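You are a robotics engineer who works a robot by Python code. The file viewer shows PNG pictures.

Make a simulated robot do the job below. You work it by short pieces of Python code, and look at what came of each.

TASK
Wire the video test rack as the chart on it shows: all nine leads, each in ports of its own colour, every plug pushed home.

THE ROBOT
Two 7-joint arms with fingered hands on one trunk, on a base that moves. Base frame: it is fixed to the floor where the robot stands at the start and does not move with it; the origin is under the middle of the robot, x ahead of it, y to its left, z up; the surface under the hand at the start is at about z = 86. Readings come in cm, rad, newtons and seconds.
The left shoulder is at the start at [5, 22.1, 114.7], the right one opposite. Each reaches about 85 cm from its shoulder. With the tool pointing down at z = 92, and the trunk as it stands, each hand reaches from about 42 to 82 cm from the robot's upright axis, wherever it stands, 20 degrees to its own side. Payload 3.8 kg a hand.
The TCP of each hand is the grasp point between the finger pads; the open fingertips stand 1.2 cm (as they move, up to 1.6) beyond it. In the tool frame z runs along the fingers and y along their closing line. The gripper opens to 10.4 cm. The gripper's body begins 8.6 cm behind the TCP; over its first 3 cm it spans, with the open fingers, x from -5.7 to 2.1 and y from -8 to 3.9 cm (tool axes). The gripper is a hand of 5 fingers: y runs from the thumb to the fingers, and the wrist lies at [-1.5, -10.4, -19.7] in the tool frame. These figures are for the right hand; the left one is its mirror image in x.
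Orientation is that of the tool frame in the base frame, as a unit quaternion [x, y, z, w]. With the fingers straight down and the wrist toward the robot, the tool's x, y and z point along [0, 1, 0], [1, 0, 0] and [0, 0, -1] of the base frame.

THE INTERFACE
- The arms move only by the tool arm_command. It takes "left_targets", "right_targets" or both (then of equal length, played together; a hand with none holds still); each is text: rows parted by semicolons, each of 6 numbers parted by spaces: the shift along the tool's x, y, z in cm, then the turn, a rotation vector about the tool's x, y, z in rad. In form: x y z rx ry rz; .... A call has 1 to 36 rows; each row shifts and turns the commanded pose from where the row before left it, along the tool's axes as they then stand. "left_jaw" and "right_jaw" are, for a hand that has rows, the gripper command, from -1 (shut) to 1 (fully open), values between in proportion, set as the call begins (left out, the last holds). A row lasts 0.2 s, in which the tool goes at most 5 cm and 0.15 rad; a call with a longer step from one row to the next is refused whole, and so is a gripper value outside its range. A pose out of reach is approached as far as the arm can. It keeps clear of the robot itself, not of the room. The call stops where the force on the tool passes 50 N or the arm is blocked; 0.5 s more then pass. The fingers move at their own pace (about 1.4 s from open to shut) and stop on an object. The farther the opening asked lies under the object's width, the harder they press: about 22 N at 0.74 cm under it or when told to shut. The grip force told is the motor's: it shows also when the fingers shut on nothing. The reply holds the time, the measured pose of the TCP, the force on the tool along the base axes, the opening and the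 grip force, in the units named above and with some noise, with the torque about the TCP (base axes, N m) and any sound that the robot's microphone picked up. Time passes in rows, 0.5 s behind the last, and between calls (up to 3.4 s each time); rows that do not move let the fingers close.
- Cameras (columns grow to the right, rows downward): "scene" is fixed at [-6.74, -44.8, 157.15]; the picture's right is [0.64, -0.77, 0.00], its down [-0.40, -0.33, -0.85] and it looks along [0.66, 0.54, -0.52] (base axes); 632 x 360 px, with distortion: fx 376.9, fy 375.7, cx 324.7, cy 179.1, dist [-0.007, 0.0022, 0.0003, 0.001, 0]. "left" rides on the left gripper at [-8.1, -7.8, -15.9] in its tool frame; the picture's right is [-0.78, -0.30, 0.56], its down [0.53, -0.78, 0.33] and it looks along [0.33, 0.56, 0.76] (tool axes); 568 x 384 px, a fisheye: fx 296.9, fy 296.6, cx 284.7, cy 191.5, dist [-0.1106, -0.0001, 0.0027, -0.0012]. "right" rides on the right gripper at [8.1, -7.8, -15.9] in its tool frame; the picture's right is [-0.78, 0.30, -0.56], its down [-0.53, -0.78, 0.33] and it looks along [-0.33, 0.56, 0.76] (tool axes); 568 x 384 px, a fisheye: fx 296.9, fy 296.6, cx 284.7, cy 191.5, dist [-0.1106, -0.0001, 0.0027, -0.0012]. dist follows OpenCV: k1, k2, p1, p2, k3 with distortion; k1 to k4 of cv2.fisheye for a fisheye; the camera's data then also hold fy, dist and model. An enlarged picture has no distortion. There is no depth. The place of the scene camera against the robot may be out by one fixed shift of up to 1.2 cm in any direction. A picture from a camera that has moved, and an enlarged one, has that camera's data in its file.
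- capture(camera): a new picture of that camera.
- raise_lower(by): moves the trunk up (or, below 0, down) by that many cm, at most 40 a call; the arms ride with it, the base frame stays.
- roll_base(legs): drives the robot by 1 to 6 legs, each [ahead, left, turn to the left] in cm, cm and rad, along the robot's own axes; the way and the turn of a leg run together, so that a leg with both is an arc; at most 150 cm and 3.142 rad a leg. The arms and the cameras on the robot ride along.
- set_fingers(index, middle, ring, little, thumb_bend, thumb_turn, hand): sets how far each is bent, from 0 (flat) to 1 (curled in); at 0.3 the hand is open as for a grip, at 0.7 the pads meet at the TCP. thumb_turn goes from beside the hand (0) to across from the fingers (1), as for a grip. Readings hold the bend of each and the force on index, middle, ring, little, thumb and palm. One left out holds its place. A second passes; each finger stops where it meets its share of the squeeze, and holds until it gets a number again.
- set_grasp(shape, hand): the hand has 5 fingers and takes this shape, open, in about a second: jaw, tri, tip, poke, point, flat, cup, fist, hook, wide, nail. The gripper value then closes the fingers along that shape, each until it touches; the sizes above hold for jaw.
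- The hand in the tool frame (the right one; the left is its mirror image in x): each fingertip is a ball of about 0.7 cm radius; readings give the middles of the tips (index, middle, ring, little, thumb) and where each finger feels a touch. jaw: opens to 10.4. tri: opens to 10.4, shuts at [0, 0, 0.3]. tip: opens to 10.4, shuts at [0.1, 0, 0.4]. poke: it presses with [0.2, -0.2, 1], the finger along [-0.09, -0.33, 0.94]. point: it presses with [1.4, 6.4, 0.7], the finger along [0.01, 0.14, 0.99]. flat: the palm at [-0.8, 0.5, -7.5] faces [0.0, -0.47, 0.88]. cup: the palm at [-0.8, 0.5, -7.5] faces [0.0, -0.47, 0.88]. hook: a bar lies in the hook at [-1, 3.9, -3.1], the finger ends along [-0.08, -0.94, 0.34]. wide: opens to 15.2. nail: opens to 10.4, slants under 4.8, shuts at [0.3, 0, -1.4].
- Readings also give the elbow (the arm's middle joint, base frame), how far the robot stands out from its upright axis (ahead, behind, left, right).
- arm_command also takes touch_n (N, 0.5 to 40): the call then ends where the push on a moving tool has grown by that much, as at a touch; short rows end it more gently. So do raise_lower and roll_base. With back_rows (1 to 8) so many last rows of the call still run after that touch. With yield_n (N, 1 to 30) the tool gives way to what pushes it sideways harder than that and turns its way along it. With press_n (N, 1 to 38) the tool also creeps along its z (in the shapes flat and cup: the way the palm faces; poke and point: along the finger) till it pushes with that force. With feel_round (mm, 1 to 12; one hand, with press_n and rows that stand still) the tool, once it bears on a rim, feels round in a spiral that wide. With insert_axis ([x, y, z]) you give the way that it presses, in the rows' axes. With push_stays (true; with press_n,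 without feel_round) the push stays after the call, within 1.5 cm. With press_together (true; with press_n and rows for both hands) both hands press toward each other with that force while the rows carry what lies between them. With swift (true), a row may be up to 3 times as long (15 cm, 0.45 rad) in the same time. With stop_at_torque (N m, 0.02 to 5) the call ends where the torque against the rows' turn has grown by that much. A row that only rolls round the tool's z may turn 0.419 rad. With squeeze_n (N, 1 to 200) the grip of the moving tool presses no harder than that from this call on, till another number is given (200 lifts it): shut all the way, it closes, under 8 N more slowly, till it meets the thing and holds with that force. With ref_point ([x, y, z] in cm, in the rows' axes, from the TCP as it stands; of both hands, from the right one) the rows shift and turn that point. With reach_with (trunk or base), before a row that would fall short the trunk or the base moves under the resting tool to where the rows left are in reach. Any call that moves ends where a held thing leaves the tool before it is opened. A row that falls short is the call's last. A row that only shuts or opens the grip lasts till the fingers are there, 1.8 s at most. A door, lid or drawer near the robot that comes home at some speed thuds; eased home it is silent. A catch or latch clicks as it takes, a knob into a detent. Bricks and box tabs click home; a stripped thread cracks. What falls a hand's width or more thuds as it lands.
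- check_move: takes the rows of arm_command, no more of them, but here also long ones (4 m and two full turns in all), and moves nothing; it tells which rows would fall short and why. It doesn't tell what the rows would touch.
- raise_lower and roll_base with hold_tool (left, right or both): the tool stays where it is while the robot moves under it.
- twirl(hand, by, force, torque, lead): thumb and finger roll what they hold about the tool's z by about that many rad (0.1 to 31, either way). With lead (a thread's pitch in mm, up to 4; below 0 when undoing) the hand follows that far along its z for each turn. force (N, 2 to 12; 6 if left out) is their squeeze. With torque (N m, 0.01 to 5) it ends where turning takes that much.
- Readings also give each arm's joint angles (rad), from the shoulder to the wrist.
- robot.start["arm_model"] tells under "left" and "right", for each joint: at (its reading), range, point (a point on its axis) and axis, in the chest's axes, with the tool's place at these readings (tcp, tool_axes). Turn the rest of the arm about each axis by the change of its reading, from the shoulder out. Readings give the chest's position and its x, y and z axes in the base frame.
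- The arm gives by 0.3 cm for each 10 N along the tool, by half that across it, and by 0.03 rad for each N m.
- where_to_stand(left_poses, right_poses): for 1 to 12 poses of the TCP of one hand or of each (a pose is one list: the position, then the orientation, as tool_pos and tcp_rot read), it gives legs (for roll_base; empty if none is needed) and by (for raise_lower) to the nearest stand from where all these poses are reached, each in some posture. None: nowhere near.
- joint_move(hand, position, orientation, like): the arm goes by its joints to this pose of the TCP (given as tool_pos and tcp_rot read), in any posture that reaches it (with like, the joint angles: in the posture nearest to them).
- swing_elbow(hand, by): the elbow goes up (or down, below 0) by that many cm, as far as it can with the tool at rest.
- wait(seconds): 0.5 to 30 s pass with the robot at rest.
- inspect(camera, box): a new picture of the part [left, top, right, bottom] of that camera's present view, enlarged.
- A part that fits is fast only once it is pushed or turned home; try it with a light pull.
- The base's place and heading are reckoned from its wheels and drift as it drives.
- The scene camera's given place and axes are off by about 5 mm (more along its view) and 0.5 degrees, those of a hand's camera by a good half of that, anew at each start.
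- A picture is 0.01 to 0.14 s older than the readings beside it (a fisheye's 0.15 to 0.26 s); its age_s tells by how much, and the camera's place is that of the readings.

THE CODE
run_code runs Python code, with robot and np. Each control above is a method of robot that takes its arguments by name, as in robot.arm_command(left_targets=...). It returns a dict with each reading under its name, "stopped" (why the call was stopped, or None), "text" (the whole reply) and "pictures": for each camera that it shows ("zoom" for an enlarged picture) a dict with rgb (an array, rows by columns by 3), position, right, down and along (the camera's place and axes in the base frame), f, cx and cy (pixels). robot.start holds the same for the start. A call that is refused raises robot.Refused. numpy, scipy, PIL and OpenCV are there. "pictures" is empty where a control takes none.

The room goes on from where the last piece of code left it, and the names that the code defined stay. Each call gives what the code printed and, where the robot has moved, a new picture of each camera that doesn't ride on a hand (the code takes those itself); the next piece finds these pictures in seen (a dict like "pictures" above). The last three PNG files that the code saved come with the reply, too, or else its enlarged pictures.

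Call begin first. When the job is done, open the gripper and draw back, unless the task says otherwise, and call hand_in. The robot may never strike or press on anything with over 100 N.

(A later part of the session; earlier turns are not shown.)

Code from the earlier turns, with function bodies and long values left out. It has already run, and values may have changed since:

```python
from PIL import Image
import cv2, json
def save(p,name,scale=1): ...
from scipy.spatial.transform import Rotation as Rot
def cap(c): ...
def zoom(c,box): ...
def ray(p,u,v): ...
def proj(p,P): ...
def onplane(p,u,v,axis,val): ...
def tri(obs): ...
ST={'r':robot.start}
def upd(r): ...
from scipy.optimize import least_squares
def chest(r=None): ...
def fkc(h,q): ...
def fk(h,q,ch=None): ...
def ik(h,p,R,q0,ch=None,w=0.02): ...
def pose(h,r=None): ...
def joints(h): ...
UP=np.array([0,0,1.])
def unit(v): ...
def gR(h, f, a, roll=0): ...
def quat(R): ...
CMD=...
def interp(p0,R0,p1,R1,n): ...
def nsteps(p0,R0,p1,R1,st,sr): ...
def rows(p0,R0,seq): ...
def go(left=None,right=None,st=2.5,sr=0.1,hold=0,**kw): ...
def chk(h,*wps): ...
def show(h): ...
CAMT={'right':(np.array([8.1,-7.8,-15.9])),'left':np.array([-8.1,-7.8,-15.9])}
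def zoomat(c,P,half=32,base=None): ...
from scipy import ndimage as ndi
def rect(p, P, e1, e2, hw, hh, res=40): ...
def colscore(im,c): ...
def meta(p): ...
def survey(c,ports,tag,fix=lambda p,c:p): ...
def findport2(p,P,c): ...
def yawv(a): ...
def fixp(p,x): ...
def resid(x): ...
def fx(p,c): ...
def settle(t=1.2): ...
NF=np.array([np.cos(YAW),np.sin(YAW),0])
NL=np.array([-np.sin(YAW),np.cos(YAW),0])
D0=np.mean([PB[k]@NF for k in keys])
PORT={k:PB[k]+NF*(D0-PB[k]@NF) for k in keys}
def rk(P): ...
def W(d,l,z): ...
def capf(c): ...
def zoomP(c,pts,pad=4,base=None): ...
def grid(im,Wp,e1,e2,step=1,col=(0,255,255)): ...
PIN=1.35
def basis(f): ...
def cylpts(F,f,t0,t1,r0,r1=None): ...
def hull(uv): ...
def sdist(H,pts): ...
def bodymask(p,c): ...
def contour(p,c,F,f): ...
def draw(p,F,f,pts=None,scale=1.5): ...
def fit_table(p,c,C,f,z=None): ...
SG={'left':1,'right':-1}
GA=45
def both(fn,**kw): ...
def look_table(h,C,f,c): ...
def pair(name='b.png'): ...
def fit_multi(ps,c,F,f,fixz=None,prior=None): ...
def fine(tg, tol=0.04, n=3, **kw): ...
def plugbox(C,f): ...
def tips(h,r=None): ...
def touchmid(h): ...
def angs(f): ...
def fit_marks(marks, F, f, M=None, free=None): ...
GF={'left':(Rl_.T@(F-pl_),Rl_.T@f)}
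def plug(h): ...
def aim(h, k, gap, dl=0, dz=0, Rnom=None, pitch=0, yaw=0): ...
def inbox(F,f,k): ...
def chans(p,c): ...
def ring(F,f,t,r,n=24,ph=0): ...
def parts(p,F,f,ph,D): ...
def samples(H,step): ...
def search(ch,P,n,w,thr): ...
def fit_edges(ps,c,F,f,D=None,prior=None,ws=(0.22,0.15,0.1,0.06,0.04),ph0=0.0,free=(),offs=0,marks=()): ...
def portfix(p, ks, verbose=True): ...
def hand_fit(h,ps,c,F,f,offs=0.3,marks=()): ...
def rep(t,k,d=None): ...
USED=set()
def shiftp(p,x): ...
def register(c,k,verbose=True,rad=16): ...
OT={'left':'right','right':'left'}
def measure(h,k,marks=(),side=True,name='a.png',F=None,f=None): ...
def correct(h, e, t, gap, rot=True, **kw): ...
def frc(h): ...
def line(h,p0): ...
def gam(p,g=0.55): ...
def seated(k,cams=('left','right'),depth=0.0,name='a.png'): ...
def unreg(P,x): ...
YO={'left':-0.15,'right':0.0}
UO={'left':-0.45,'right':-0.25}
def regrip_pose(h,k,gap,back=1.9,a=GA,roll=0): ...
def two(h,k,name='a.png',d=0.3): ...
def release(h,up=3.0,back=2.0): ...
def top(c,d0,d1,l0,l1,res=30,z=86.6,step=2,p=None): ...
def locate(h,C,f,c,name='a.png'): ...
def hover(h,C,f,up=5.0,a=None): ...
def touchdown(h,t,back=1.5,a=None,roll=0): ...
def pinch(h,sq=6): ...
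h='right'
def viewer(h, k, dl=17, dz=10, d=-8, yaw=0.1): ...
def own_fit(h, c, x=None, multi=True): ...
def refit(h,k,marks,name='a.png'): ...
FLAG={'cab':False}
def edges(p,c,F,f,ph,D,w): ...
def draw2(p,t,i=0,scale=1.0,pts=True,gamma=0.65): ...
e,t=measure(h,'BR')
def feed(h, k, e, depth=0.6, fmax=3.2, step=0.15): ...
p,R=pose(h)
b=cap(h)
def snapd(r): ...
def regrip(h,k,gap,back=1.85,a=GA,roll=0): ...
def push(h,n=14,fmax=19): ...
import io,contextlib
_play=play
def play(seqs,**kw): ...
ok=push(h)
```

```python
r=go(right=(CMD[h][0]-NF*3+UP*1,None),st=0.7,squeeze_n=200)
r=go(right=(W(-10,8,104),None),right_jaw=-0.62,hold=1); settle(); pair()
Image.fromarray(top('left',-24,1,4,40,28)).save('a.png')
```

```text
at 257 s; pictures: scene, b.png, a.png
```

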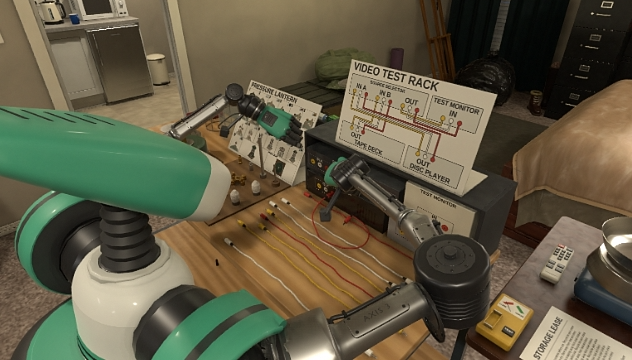

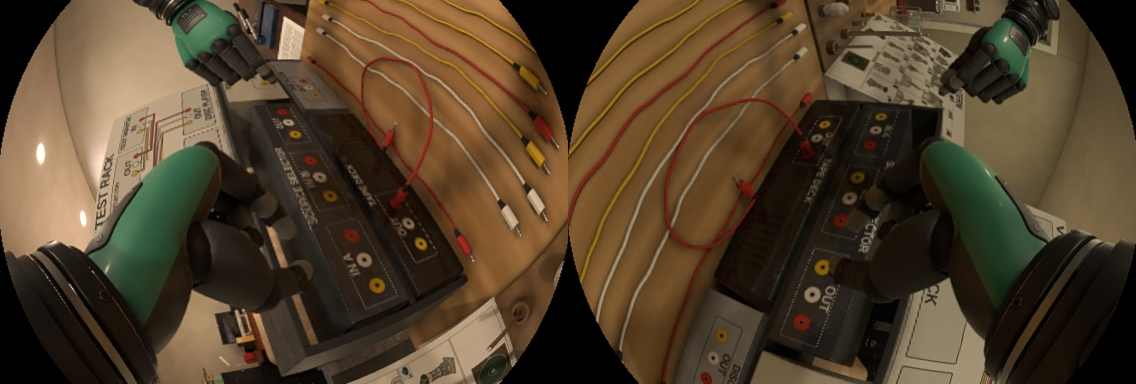

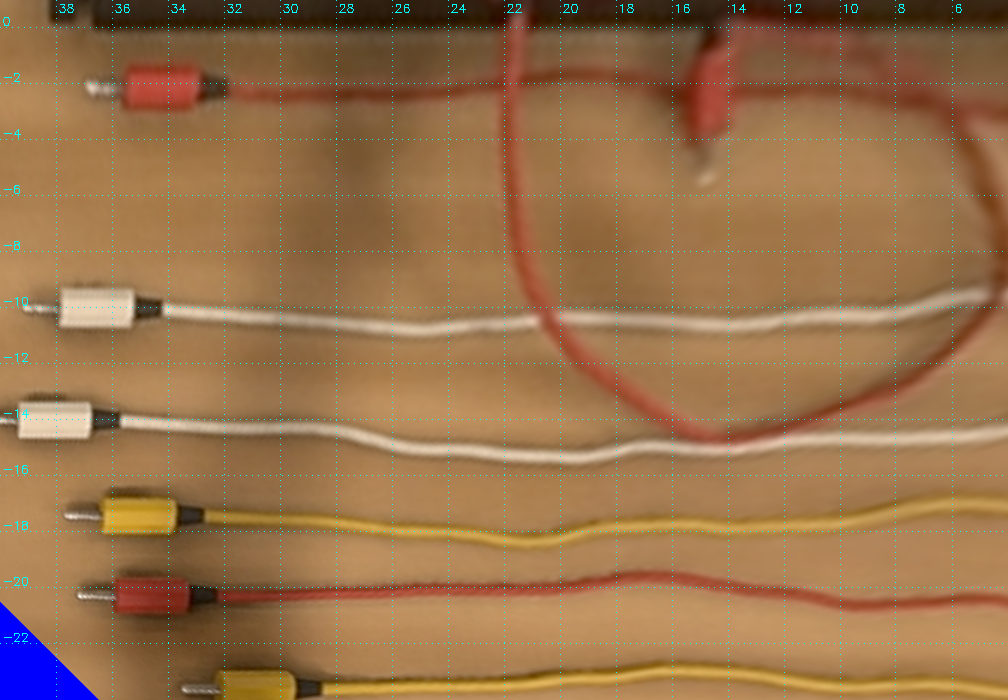

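```python
r=go(right=(W(-9,4,101),gR('right',NF,35)),hold=1); settle()
pts=[W(d,l,87) for d in (-14,0) for l in (1,18)]
zl_=zoomP('left',pts); zr_=zoomP('right',pts)
def trace(p,c):
    from skimage.morphology import skeletonize
    return skeletonize(ndi.binary_opening(bodymask(p,c),iterations=1))
def cable3d(pa,pb,c,d0,d1,l0,l1,z0=86.1,z1=94,step=0.15):
    ma=ndi.distance_transform_edt(bodymask(pa,c)); mb=ndi.distance_transform_edt(bodymask(pb,c))
    D,L,Z=np.meshgrid(np.arange(d0,d1,step),np.arange(l0,l1,step),np.arange(z0,z1,step),indexing='ij')
    P=(D.ravel()+D0)[:,None]*NF+L.ravel()[:,None]*NL+Z.ravel()[:,None]*UP; s=np.ones(len(P))
    for p,m in ((pa,ma),(pb,mb)):
        uv=proj(p,P); s*=ndi.map_coordinates(m,[uv[:,1],uv[:,0]],order=1,cval=0)
    return D,L,Z,s.reshape(D.shape)
D_,L_,Z_,s_=cable3d(zl_,zr_,'R',-12,-2,1,9)
for i in range(0,D_.shape[0],5):
    j,k=np.unravel_index(np.argmax(s_[i]),s_[i].shape); print(round(D_[i,0,0],1),round(L_[i,j,k],2),round(Z_[i,j,k],2),round(s_[i,j,k],1))
Image.fromarray(np.hstack([top('left',-15,1,0,18,30,p=zl_),top('right',-15,1,0,18,30,p=zr_)])).save('a.png')
```

```text
-12.0 6.7 86.4 17.4
-11.2 5.8 86.4 15.4
-10.5 5.2 86.55 13.7
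-9.7 4.75 86.7 10.8
-9.0 4.45 86.7 16.6
-8.2 6.25 93.75 13.2
-7.5 4.45 86.7 12.3
-6.7 4.6 86.7 14.1
-6.0 4.9 86.7 14.6
-5.2 6.1 89.4 16.8
-4.5 6.4 88.35 19.2
-3.7 7.15 87.45 24.4
-3.0 6.1 86.55 23.9
-2.2 7.45 86.1 20.3
at 259 s; pictures: scene, a.png
```

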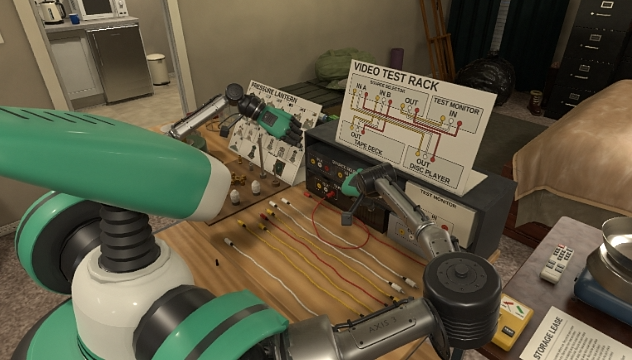

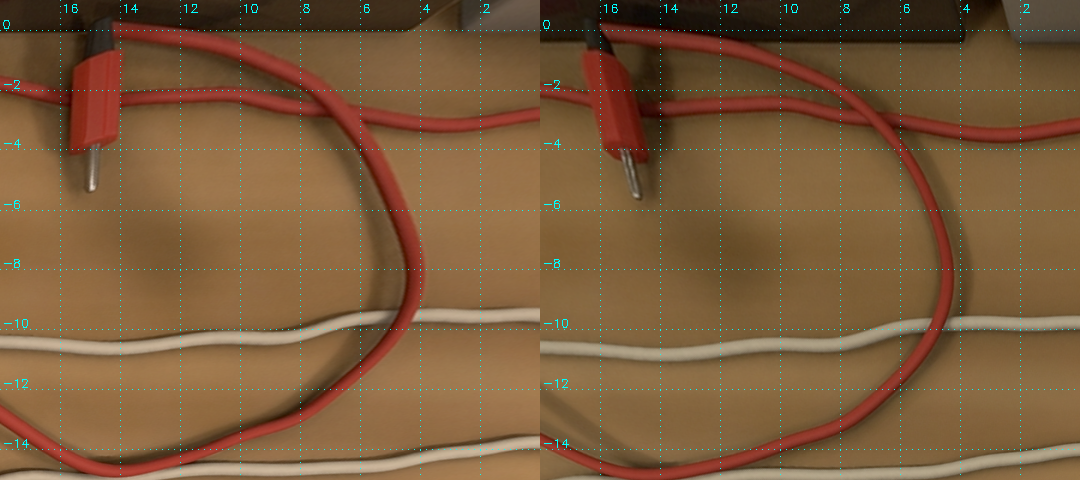

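```python
USED.discard('BR')
fc=unit(NF+0.33*NL); Pc=W(-5.6,5.0,86.7)
go(right=hover(h,Pc,fc,4,35),st=1.5)
touchdown(h,dict(F=Pc,f=fc),back=0,a=35); pinch(h,8)
r=go(right=(CMD[h][0]+UP*3-NF*1,None),st=0.6); show(h)
r=go(right=(W(-11,3,97),gR(h,fc,35)),st=0.8); settle(1.5); show(h); pair()
```

```text
STOPPED: stopped in row 10 (right hand): the force on the tool changed by as much as was asked; the commanded 
right down: z 87.10 off [-0.02 -0.23] [ 0.2 -0.3  1.3]
right pinch open 0.0 ff 5.2 0.0 F [-0.   0.6  2.8] z 87.33 [[0.26, 0.5, 0.44], [0.02, -0.29, 0.25]] [[0.49, 0.66, 1.12], None]
right pos [63.48, -1.71, 90.32] err [ 0.11 -0.06  0.22] F [0.1, -0.7, -0.8] open 0.0 grip 7.8 ff [0.0, 0.0, 0.0, 0.0, 0.0, 0.0] q [1.587, 0.567, -1.592, 1.365, 1.89, -0.675, -1.41]
right pos [59.18, -2.75, 97.0] err [0.07 0.17 0.  ] F [-0.01, 0.16, 0.18] open 0.0 grip 8.1 ff [0.0, 0.0, 0.1, 0.0, 0.0, 0.0] q [1.724, 0.719, -1.597, 1.627, 1.841, -0.726, -1.213]
at 277 s; pictures: scene, b.png
```

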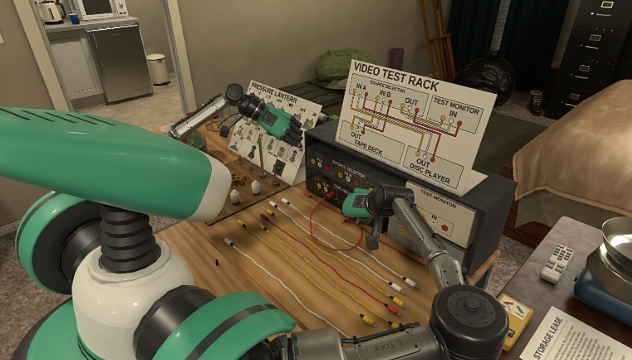

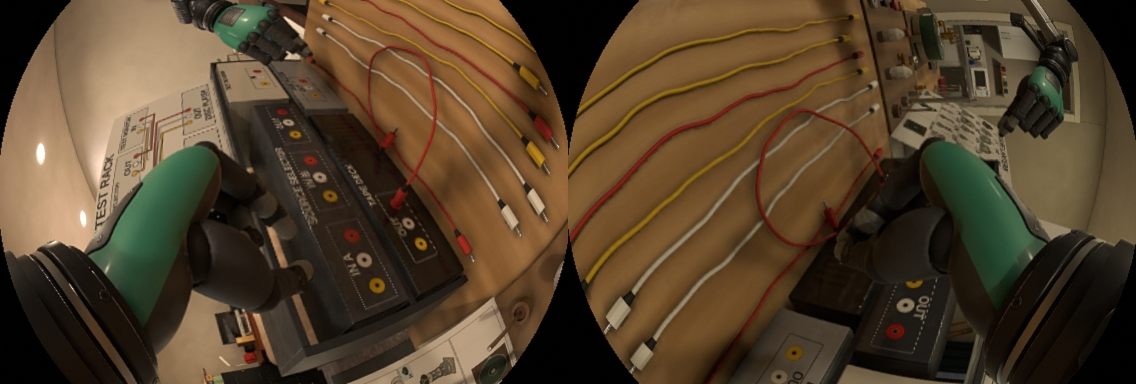

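```python
r=go(right=(W(-9,2,101),gR('right',NF,40)),right_jaw=-0.62,squeeze_n=200,left=(W(-6,17,100),gR('left',NF,40)),st=1.5,hold=1); settle()
C=W(-2.5,15.0,87.0); f=-NF
ps=[shiftp(zoomP(c,plugbox(C,f)),register(c,'TR')) for c in ('left','right')]
t=fit_multi(ps,'R',C+f*1.25,f); print(rk(t['C']),t['f']@NF,t['f']@NL,t['f'][2])
t=fit_edges(ps,'R',t['F'],t['f'],offs=1.0,ws=(0.2,0.12,0.07,0.04)); print(rk(t['C']),t['f']@NF,t['f']@NL,t['f'][2],t['score'])
Image.fromarray(np.hstack([draw2(z,t,i) for i,z in enumerate(ps)])).save('a.png')
```

```text
reg left ['BY'] shift [0.01, 0.09, -0.01] res 0.000
  reg right ['BW', 'TY', 'TW'] shift [0.01, 0.03, -0.11] res 0.004
[-2.47 14.89 87.02] -0.7044970647074669 0.6663243260830364 0.24432719514730786
[-2.6  14.97 87.  ] -0.7287443511301223 0.6162080854538617 0.2986959425858065 52.13257815494043
at 283 s; pictures: scene, a.png
```

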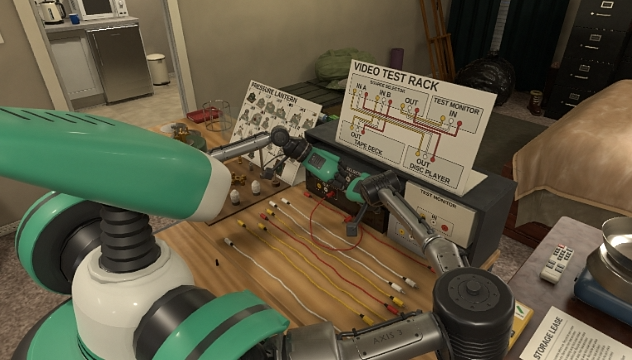

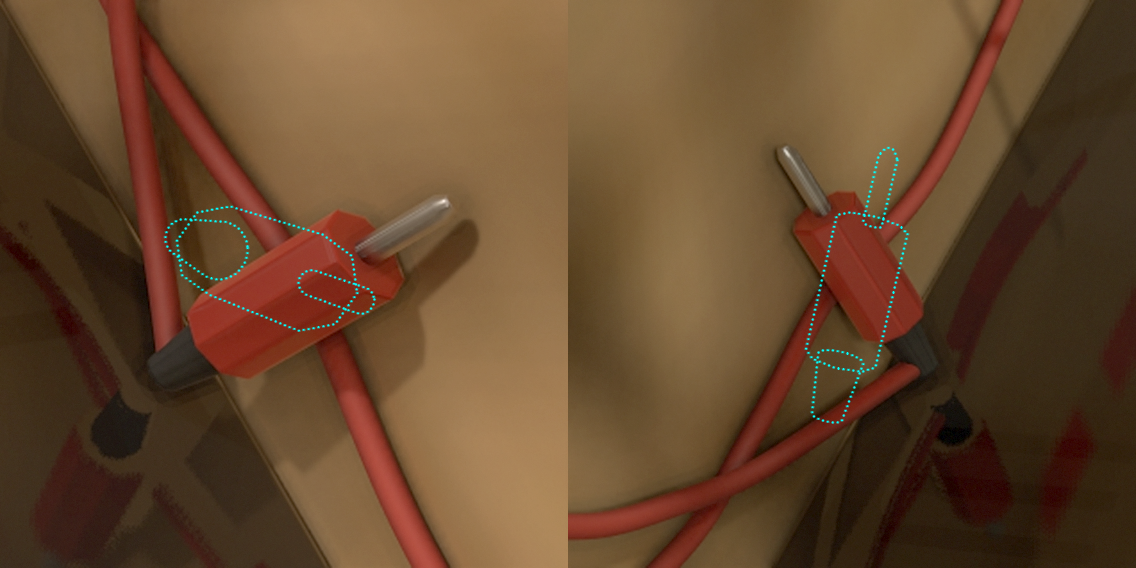

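```python
F,f,off,res=fit_marks([(ps[0],PIN,448,205),(ps[0],-3.59,165,378),(ps[1],PIN,216,149),(ps[1],-3.59,357,368)],C-NF*1.25,-NF)
print(rk(F),f@NF,f@NL,f[2],np.abs(res).max())
h='left'; fh=unit(np.r_[-f[:2],0]); G=F-f*1.0; print(rk(G))
go(right=(W(-10,-2,103),gR('right',NF,40)),left=hover(h,G,fh,4,42),st=1.2)
R=gR(h,fh,42); P=G-fh*0.27-NL*0.1; P[2]=88.4
go(left=(P,R),st=0.5,hold=2,left_jaw=-0.62); print(fine({h:(P,R)},tol=0.1,n=2))
r=go(left=(CMD[h][0]-UP*1.1,None),st=0.1,touch_n=1.5); print(rk(pose(h)[0]),frc(h))
pinch(h,7); settle(0.5)
z=zoomP(h,plugbox(G,f)); save(z,'a.png')
```

```text
[-3.81 15.64 86.63] -0.9777857637633485 0.10234664011752195 -0.18292120007910523 0.0418373362936242
[-2.83 15.54 86.81]
{'left': array([ 0.03, -0.05, -0.06])}
[-3.03 15.35 87.49] [-0.3  0.1 -0.2]
left pinch open 0.96 ff 5.5 5.6 F [-0.   0.   0.2] z 87.5 [[-0.1, 0.98, 0.37], [0.04, -1.21, 0.29]] [[-0.1, 0.47, 0.5], [-0.1, -0.76, 0.4]]
at 294 s; pictures: scene, a.png
```

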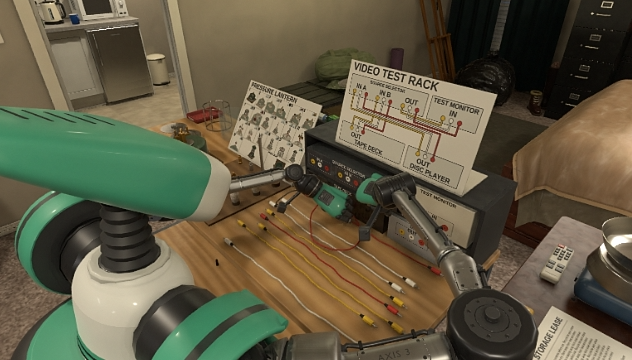

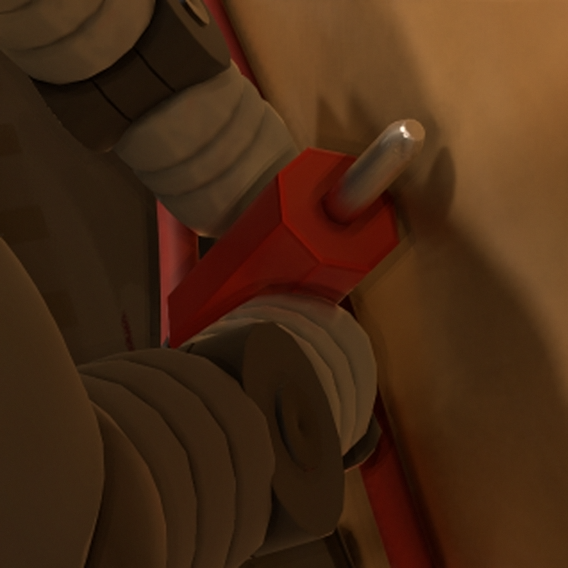

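```python
go(left=(CMD[h][0]+UP*2-NF*0.7,None),st=0.6)
go(right=(W(-12,-22,110),gR('right',yawv(-0.3),40)),left=(W(-6.5,12,91),None),st=2)
print(chk('left',(W(-6.5,-3,90.5),gR(h,yawv(0.5),34)),(W(-6.5,-1,87.2),gR(h,yawv(1.45),33))))
go(left=(W(-6.5,-3,90.5),gR(h,yawv(0.5),34)),st=1.2); settle(); show(h); pair()
```

```text
every row is in reach
left fingertips at the last pose, as now bent (base frame): [[63.9, -7.8, 86.8], [62.1, -10.0, 92.5], [62.2, -9.0, 94.0], [62.1, -8.2, 95.0], [61.7, -7.4, 86.9]]
left pos [62.71, -9.69, 90.58] err [-0.27 -0.36  0.08] F [-0.15, -0.19, -0.03] open 1.0 grip 7.1 ff [5.7, 0.0, 0.1, 0.1, 5.5, 0.1] q [1.323, 0.168, -1.269, 1.354, 0.648, -0.997, -0.161]
at 303 s; pictures: scene, b.png
```

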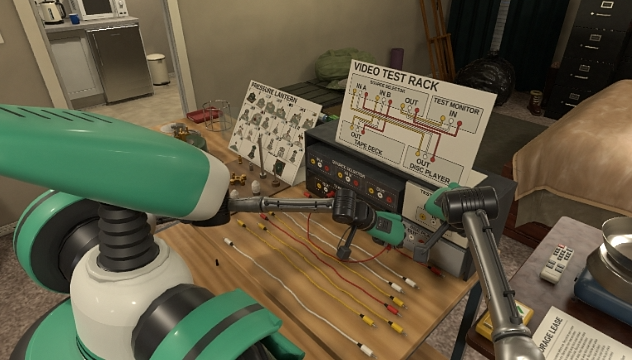

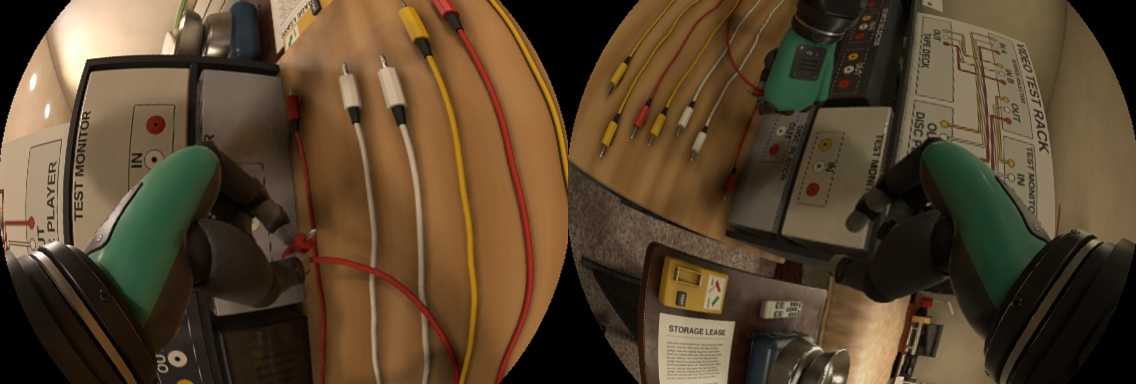

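```python
print(chk('left',(W(-6.5,-5,89),gR(h,yawv(1.4),33)),(W(-6.5,-5,87.2),gR(h,yawv(1.4),33)))[:200])
go(left=(W(-6.5,-4.5,89),gR(h,yawv(1.4),33)),st=1.0,sr=0.07,hold=1); show(h)
r=go(left=(CMD[h][0]-UP*2.2,None),st=0.12,touch_n=1.5); print(rk(pose(h)[0]),frc(h))
go(left=(None,None),left_jaw=-0.62,squeeze_n=200,hold=4)
go(left=(CMD[h][0]+UP*4,None),st=0.8)
go(left=(W(-10,12,100),gR(h,yawv(0.6),40))); go(left=viewer('right','BR'))
go(right=(W(-8,-2,99),gR('right',-NL,35)),hold=1); settle()
Image.fromarray(top('right',-16,1,-14,8,35)).save('a.png')
```

```text
every row is in reach
left fingertips at the last pose, as now bent (base frame): [[63.5, -11.8, 86.7], [61.7, -13.9, 92.5], [61.7, -13.0, 94.0], [61.7, -12.2, 95.0], [61.4, -11.3, 87.0]]
left pos [62.46, -11.18, 89.06] err [-0.38 -0.35  0.06] F [0.1, -0.3, 0.1] open 1.0 grip 6.7 ff [5.6, 0.0, 0.0, 0.1, 5.4, 0.2] q [1.487, -0.342, -1.477, 0.709, 0.468, -1.408, 0.674]
STOPPED: stopped in row 17 (left hand): the force on the tool changed by as much as was asked; the commanded p
[-6.78 -4.89 87.23] [0.1 0.7 1.2]
at 323 s; pictures: scene, a.png
```

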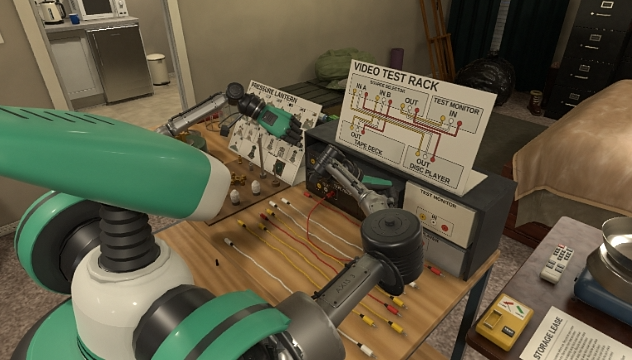

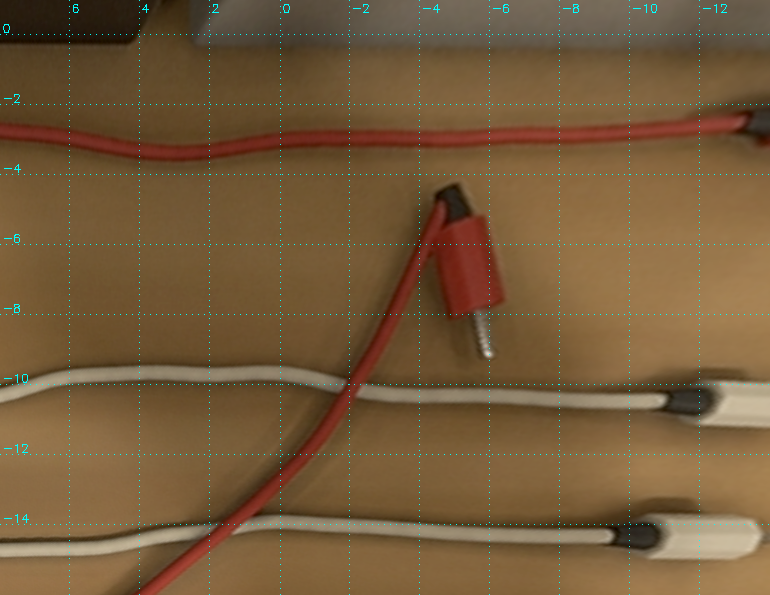

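```python
h='right'
r=upd(robot.set_grasp(shape='point',hand='right')); print(r['right_fingertips'],r['right_bend'])
Rp_=gR('right',-NL,8,5); tipT=np.array(r['right_fingertips'][0])
def ptr(d,l,z): return (W(d,l,z)-Rp_@tipT,Rp_)
print(chk('right',ptr(-8.6,-4.5,92),ptr(-8.6,-4.5,87),ptr(-1,-15,87)))
go(right=ptr(-8.6,-4.4,91),left=(W(-12,14,101),gR('left',yawv(-0.5),40)),st=1.5,hold=2); print(fine({h:ptr(-8.6,-4.4,91)},tol=0.12,n=1))
r=go(right=ptr(-8.6,-4.4,87.9),st=0.6); r=go(right=ptr(-8.6,-4.4,86.3),st=0.12,touch_n=1.5); print(rk(tips(h)[0]),frc(h)); ZPT=tips(h)[0][2]+0.18
settle(0.6)
Image.fromarray(top('left',-14,1,-13,3,35)).save('a.png'); pair()
```

```text
[[1.42, 6.37, 0.0], [-0.84, -0.82, -5.36], [-2.51, -1.03, -5.9], [-3.58, -1.0, -6.13], [1.99, 3.29, -2.71]] [0.28, 0.97, 0.98, 0.96, 1.0, 0.59]
every row is in reach
right fingertips at the last pose, as now bent (base frame): [[67.3, -21.7, 87.1], [59.5, -22.4, 92.1], [59.1, -23.9, 92.8], [58.9, -24.9, 93.2], [64.0, -20.4, 89.4]]
{'right': array([-0.02,  0.13,  0.19])}
STOPPED: stopped in row 14 (right hand): the force on the tool changed by as much as was asked; the commanded 
[-8.77 -4.14 86.68] [ 0.4 -1.   1.9]
at 334 s; pictures: scene, a.png, b.png
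```

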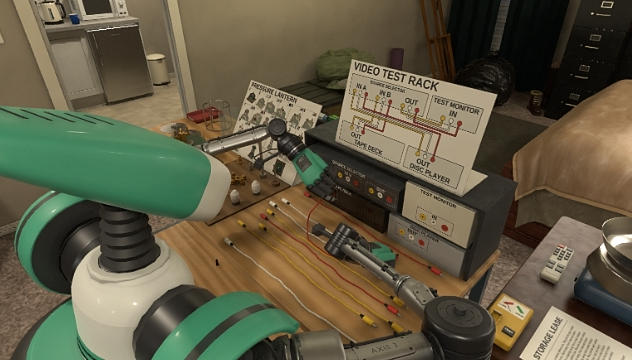

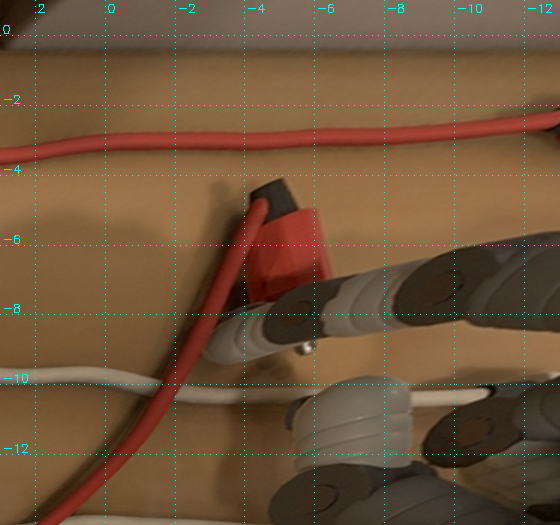

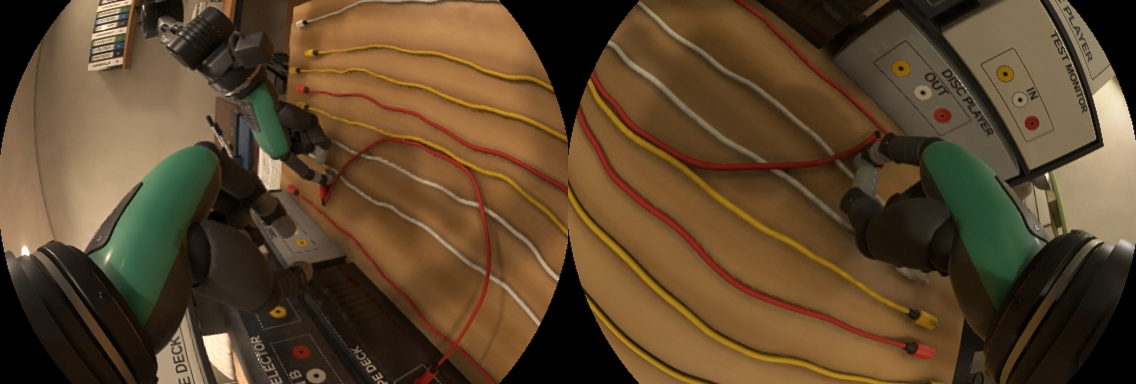

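```python
def sweep(pts,z=None,st=0.35,**kw):
    seq=[]; p0,R0=CMD['right']
    for d,l in pts:
        p1,R1=ptr(d,l,z or ZPT); seq+=interp(p0,R0,p1,R1,nsteps(p0,R0,p1,R1,st,0.05)); p0,R0=p1,R1
    return play({'right':seq},**kw)
r=sweep([(-8.7,-4.3)]+[(-4.4-4.0*np.cos(a),-4.8-4.0*np.sin(a)) for a in np.radians([5,15,25,35,45,52])]); print(frc(h),rk(tips(h)[0]))
go(right=(CMD[h][0]-NF*0.3+NL*0.3+UP*0.3,None),st=0.4); go(right=(CMD[h][0]+UP*4,None),st=1); settle(0.8)
Image.fromarray(np.hstack([top('left',-14,1,-13,3,32),top('right',-14,1,-13,3,32)])).save('a.png')
```

```text
[0.6 0.3 0. ] [-6.78 -7.99 86.78]
at 340 s; pictures: scene, a.png
```

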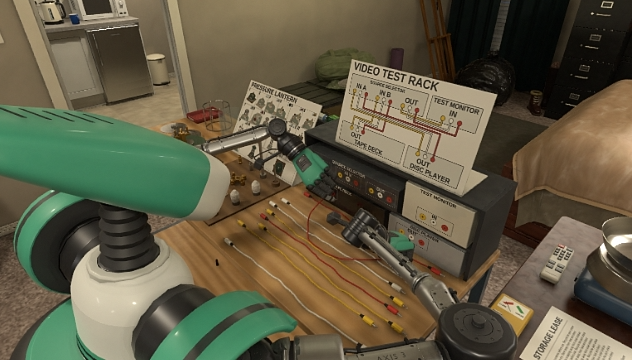

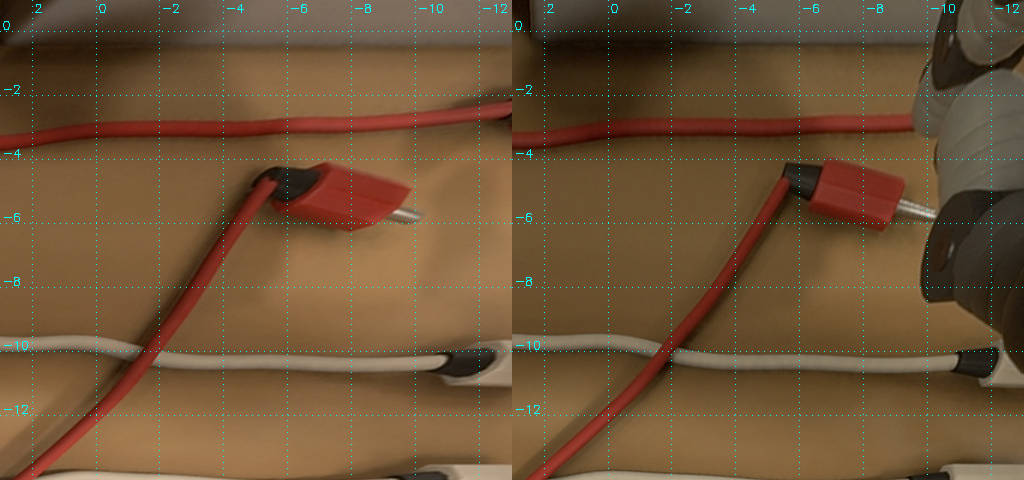

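```python
go(right=ptr(-3.4,-6.9,89.5),st=1,hold=1); fine({h:ptr(-3.4,-6.9,89.5)},tol=0.12,n=1)
r=go(right=(CMD[h][0]-UP*2.55,None),st=0.2,touch_n=2.0); print(rk(tips(h)[0]),frc(h))
r=sweep([(-3.9,-6.9),(-5.5,-6.7)]); print(frc(h),rk(tips(h)[0]))
go(right=(CMD[h][0]+NF*0.3+UP*0.3,None),st=0.4); go(right=(CMD[h][0]+UP*6,None),st=1)
r=upd(robot.set_grasp(shape='tip',hand='right'))
go(left=viewer('right','BR'),right=hover(h,W(-7,-7.8,86.7),-NL,6),right_jaw=-0.62,hold=4); settle()
Image.fromarray(top('right',-14,1,-13,3,32)).save('a.png')
```

```text
[-3.21 -7.02 86.94] [-0.8  0.  -0.8]
[ 0.4 -0.3  0.2] [-5.57 -6.68 86.81]
at 354 s; pictures: scene, a.png
```

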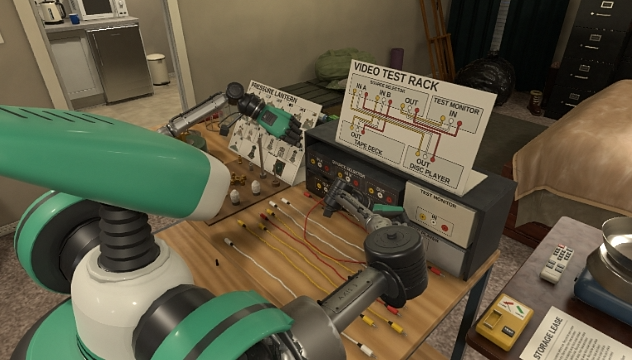

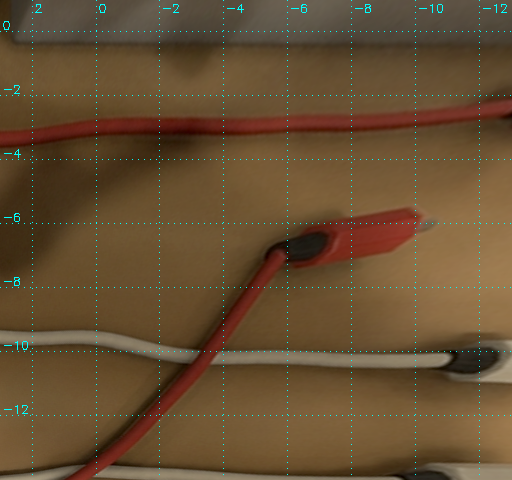

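```python
def camtool(h):
    p,R=pose(h); b=cap(h); M=np.stack([b['right'],b['down'],b['along']],1); return np.round(R.T@(np.array(b['position'])-p),2),np.round(R.T@M[:,2],3)
print(camtool('right'),camtool('left')); settle(0.5); print(camtool('right'),camtool('left'))
FLAG['cab']=False
t=locate(h,W(-6.45,-8.2,86.7),yawv(np.radians(-81)),'R'); touchdown(h,t); pinch(h)
r=go(right=(None,None),right_jaw=-1,squeeze_n=9,hold=3); print(camtool('right'))
go(right=(CMD[h][0]+UP*3,None),st=0.5); print(camtool('right')); settle(0.8); show(h); print(camtool('right'))
GF['right']=(np.array([-1.0,0.1,1.75]),np.array([-0.707,0,0.707]))
own_fit(h,'R')
Image.fromarray(np.hstack([ST['loc_'+h],ST['own']])).save('a.png')
```

```text
(array([  8.17,  -7.64, -15.95]), array([-0.33,  0.56,  0.76])) (array([ -8.18,  -8.01, -15.85]), array([0.33, 0.56, 0.76]))
(array([  8.2 ,  -7.65, -15.93]), array([-0.34,  0.56,  0.76])) (array([ -8.18,  -8.  , -15.85]), array([0.33, 0.56, 0.76]))
right plug at [-6.61 -7.66 86.8 ] yaw -79.4 score 176
STOPPED: stopped in row 13 (right hand): the force on the tool changed by as much as was asked; the commanded 
right down: z 87.04 off [-0.07  0.09] [-0.8 -0.4  1.9]
right pinch open 0.82 ff 5.7 5.7 F [ 0.5 -0.1  2. ] z 87.15 [[0.08, 1.02, 0.45], [0.04, -1.32, 0.23]] [[0.23, 0.65, 0.53], [0.07, -0.63, 0.37]]
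(array([  8.15,  -7.69, -16.06]), array([-0.33,  0.56,  0.76]))
(array([  7.93,  -7.76, -16.01]), array([-0.33,  0.56,  0.76]))
right pos [62.32, -13.32, 89.97] err [ 0.02  0.01 -0.07] F [0.16, 0.11, -0.27] open 0.99 grip 3.9 ff [3.4, 0.0, 0.1, 0.0, 3.4, 0.0] q [1.751, 0.304, -1.885, 1.421, 0.707, -1.56, 0.894]
(array([  7.93,  -7.77, -16.  ]), array([-0.33,  0.56,  0.76]))
own fit score 112 front f,u,y [ 2.16 -0.43  0.04] pitch in hand -1.3 yaw -0.8
at 368 s; pictures: scene, a.png
```

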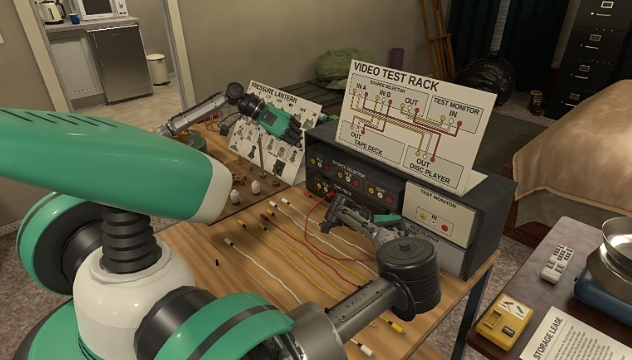

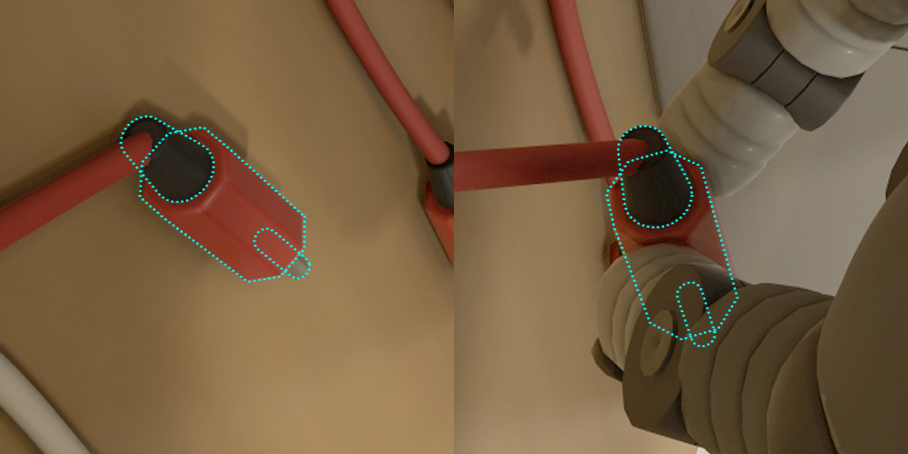

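```python
def camframe(p): return np.array(p['position']),np.stack([p['right'],p['down'],p['along']],1)
MNT={}
for hh in SG:
    p,R=pose(hh); b=dict(cap(hh)); b['position']=p+R@CAMT[hh]; c,M=camframe(fx(b,hh)); MNT[hh]=(R.T@(c-p),R.T@M)
def toolof(h,pic):
    c,M=camframe(pic); R=M@MNT[h][1].T; return c-R@MNT[h][0],R
def own_fit(h,c,multi=True):
    base=capf(h); p,R=toolof(h,base); F,f=p+R@GF[h][0],R@GF[h][1]
    z=zoomP(h,[F+f*1,F-f*4.2,F+UP*1.7,F-UP*1.7,F+R[:,1]*1.5,F-R[:,1]*1.5],base=base); y=R[:,1]
    tt=np.array(ST['r'][h+'_fingertips']); M=p+R@((tt[0]+tt[4])/2)+y*YO[h]
    def prior(Fx,g):
        d=M-Fx; d=d-(d@g)*g; return np.array([(d@y)*4,(g@y)*0.7])
    f0=R@np.array([SG[h]*0.707,0,0.707]); u0=R@np.array([SG[h]*0.707,0,-0.707]); best=None
    starts=[(F,f)]+([(p+u0*(-0.55)+y*YO[h]+f0*(0.25+df)+g*1.5,g) for pit in (-0.15,0.0,0.15,0.35) for df in (-0.1,0.4) for g in [unit(f0+u0*pit)]] if multi else [])
    for Fi,fi in starts:
        t=fit_edges([z],c,Fi,fi,prior=prior,ws=(0.25,0.15,0.08,0.04))
        if best is None or t['score']>best['score']: best=t
    t=best; GF[h]=(R.T@(t['F']-p),R.T@t['f']); ST['own']=draw2(z,t,0,0.8,pts=False,gamma=0.55); inhand(h,t['score']); return t
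def inhand(h,score=0):
    F,f=GF[h]; f0=np.array([SG[h]*0.707,0,0.707]); u0=np.array([SG[h]*0.707,0,-0.707]); s=(F@f0-0.27)/(f@f0); G=F-f*s
    print('  in hand: grip %.2f behind front, axis u %.2f y %.2f pitch %.1f yaw %.1f score %d'%(s,G@u0,G[1],np.degrees(np.arcsin(f@u0)),np.degrees(np.arcsin(f[1])),score))
go(right=(W(-11,0,96),gR(h,-NL,GA)),st=1.5)
go(right=(W(-10,11,101),gR(h,NF,GA)),st=1.5,sr=0.08)
tg=aim(h,'BR',2.0); r=go(right=tg,st=1.2,hold=2); settle(); show(h)
def truepose(h,k):
    x=register(h,k,False); return toolof(h,shiftp(capf(h),x))
for d in [(0,0,0),(0.1,0,0),(0,0.1,0),(0,0,0.1),(0.2,0,0),(0,-0.2,0),(0,0,-0.2),(-0.3,0.1,0.1)]:
    if any(d): go(right=(CMD[h][0]+NF*d[0]+NL*d[1]+UP*d[2],None),st=0.1,hold=1); settle(0.8)
    pt,Rt=truepose(h,'BR'); print(d,'true-cmd',np.round(rk(pt)-rk(CMD[h][0]),2),'read-cmd',np.round(rk(pose(h)[0])-rk(CMD[h][0]),2))
save(capf('left'),'a.png')
```

```text
right pos [65.78, 8.54, 99.36] err [-0.   -0.18  0.02] F [-0.03, 0.02, 0.02] open 0.75 grip 3.7 ff [3.4, 0.0, 0.0, 0.0, 3.7, 0.0] q [1.874, 0.3, -1.791, 1.403, 1.161, -0.546, -0.323]
(0, 0, 0) true-cmd [ 0.03 -0.06  0.01] read-cmd [ 0.02 -0.18  0.02]
(0.1, 0, 0) true-cmd [-0.08 -0.05  0.01] read-cmd [-0.09 -0.17  0.02]
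(0, 0.1, 0) true-cmd [ 0.01 -0.06  0.06] read-cmd [ 0.05 -0.06  0.07]
(0, 0, 0.1) true-cmd [-0.03  0.02  0.01] read-cmd [0.   0.05 0.07]
(0.2, 0, 0) true-cmd [-0.03  0.06  0.1 ] read-cmd [-0.01 -0.06  0.04]
(0, -0.2, 0) true-cmd [0.01 0.13 0.06] read-cmd [0.   0.1  0.06]
(0, 0, -0.2) true-cmd [0.07 0.14 0.1 ] read-cmd [ 0.1  -0.    0.21]
(-0.3, 0.1, 0.1) true-cmd [-0.02  0.09  0.17] read-cmd [ 0.06 -0.08  0.17]
at 387 s; pictures: scene, a.png
```

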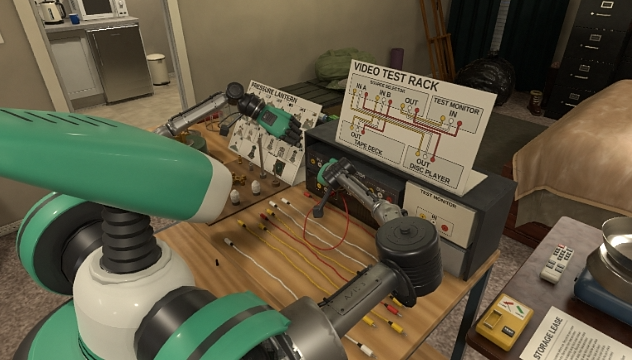

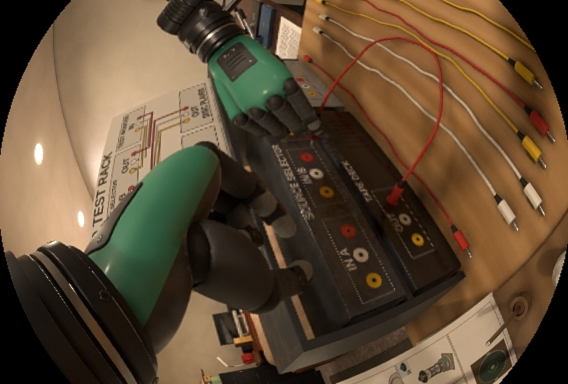

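```python
def overlay(k,name):
    ps,t,xo=ST['m']; ims=[]
    for i,z in enumerate(ps):
        im=draw2(z,t,i,1.0,pts=False,gamma=0.55); u,v=proj(z,PORT[k]); cv2.drawMarker(im,(int(round(u)),int(round(v))),(255,0,255),cv2.MARKER_CROSS,9,1); ims.append(im)
    if name: Image.fromarray(np.hstack(ims)).save(name)
def measure(h,k,name='a.png',wide=False,verbose=True):
    c=k[1]; xo=register(h,k,verbose); base=capf(h); p,R=toolof(h,shiftp(base,xo)); F,f=p+R@GF[h][0],R@GF[h][1]; Fu=unreg(F,xo)
    zo=shiftp(zoomP(h,[Fu+f*1,Fu-f*4.2,Fu+UP*1.5,Fu-UP*1.5,Fu+NL*1.5,Fu-NL*1.5],base=base),xo)
    xs=register(OT[h],k,verbose); zt=shiftp(zoomP(OT[h],inbox(F,f,k)),xs); ps=[zo,zt]
    best=None; vd=unit(F-f*2.5-zo['position'])
    for dd,ph in ((0,0),(0,np.pi/8))+(((0.3,0),(-0.3,0),(0.55,0.2),(-0.55,0.2)) if wide else ()):
        t=fit_edges(ps,c,F+vd*dd,f,ph0=ph,offs=2.0,ws=(0.18,0.12,0.07,0.04))
        if best is None or t['score']>best['score']: best=t
    t=best; e=rep(t,k); GF[h]=(R.T@(t['F']-p),R.T@t['f']); inhand(h); ST['m']=(ps,t,xo); ST['true']=(p,R); overlay(k,name)
    return e,t
def refit(h,k,marks,name='a.png'):
    ps,t,xo=ST['m']; a,b=basis(t['f'])
    def un(x): return t['F']+x[:3],unit(t['f']+a*x[3]+b*x[4])
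    def fun(x):
        F,g=un(x); return np.concatenate([(proj(ps[i],F+g*tt)-[u,v])/(ps[i]['f']/((F-ps[i]['position'])@ps[i]['along'])) for i,tt,u,v in marks]+[x*0.02])
    s=least_squares(fun,np.zeros(5)); F,g=un(s.x); print('marks only',rk(F+g*PIN)-rk(PORT[k]),angs(g),np.abs(s.fun).max())
    best=None
    for ph in (0,np.pi/8):
        u=fit_edges(ps,k[1],F,g,ph0=ph,offs=2.0,marks=marks,ws=(0.1,0.06,0.04))
        if best is None or u['score']>best['score']: best=u
    t=best; e=rep(t,k); p,R=ST['true']; GF[h]=(R.T@(t['F']-p),R.T@t['f']); inhand(h); ST['m']=(ps,t,xo); overlay(k,name); return e,t
def correct(h,e,t,gap,rot=True):
    p,R=CMD[h]; tip=p+R@(GF[h][0]+GF[h][1]*PIN); d=-(e[0]+gap)*NF-e[1]*NL-e[2]*UP
    ax=np.cross(t['f'],NF); Rc=Rot.from_rotvec(ax if rot and np.linalg.norm(ax)>0.04 else ax*0).as_matrix()
    go(**{h:(tip+d+Rc@(p-tip),Rc@R)},st=0.3,sr=0.025,hold=1); settle(0.9)
own_fit(h,'R'); e,t=measure(h,'BR',wide=True); correct(h,e,t,0.7); e,t=measure(h,'BR',name=None); correct(h,e,t,0.3,False); e,t=measure(h,'BR',name='b.png')
```

```text
in hand: grip 2.01 behind front, axis u -0.71 y 0.12 pitch -2.4 yaw -0.1 score 96
  reg right ['AW', 'BW', 'OY', 'OW', 'TW'] shift [-0.03, 0.05, 0.01] res 0.009
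  reg left ['AW', 'AR', 'BY', 'BW', 'BR', 'TW'] shift [-0.08, 0.02, 0.11] res 0.008
tip-port (d,l,z) [-1.947, 0.162, -0.193] yaw,pitch [ 0.6 -1.1] score 197 offs [ 0.   -0.    0.01]
  in hand: grip 1.96 behind front, axis u -0.69 y 0.09 pitch -2.4 yaw -0.1 score 0
  reg right ['AW', 'AR', 'OY', 'OW', 'TW'] shift [-0.02, -0.04, -0.08] res 0.011
  reg left ['AW', 'AR', 'BY', 'BW', 'BR', 'TW'] shift [-0.08, 0.02, 0.11] res 0.008
tip-port (d,l,z) [-0.701, -0.151, -0.077] yaw,pitch [ 0.4 -1.1] score 206 offs [ 0.   -0.    0.01]
  in hand: grip 1.96 behind front, axis u -0.69 y 0.09 pitch -2.3 yaw -0.4 score 0
  reg right ['AW', 'AR', 'OY', 'OW', 'TW'] shift [-0.07, 0.05, -0.04] res 0.015
  reg left ['AW', 'AR', 'BY', 'BW', 'BR', 'TW'] shift [-0.08, 0.02, 0.12] res 0.009
tip-port (d,l,z) [-0.23, 0.151, 0.041] yaw,pitch [ 1.6 -0.2] score 199 offs [-0.    0.   -0.01]
  in hand: grip 1.92 behind front, axis u -0.66 y 0.09 pitch -1.5 yaw 0.7 score 0
at 391 s; pictures: scene, a.png, b.png
```

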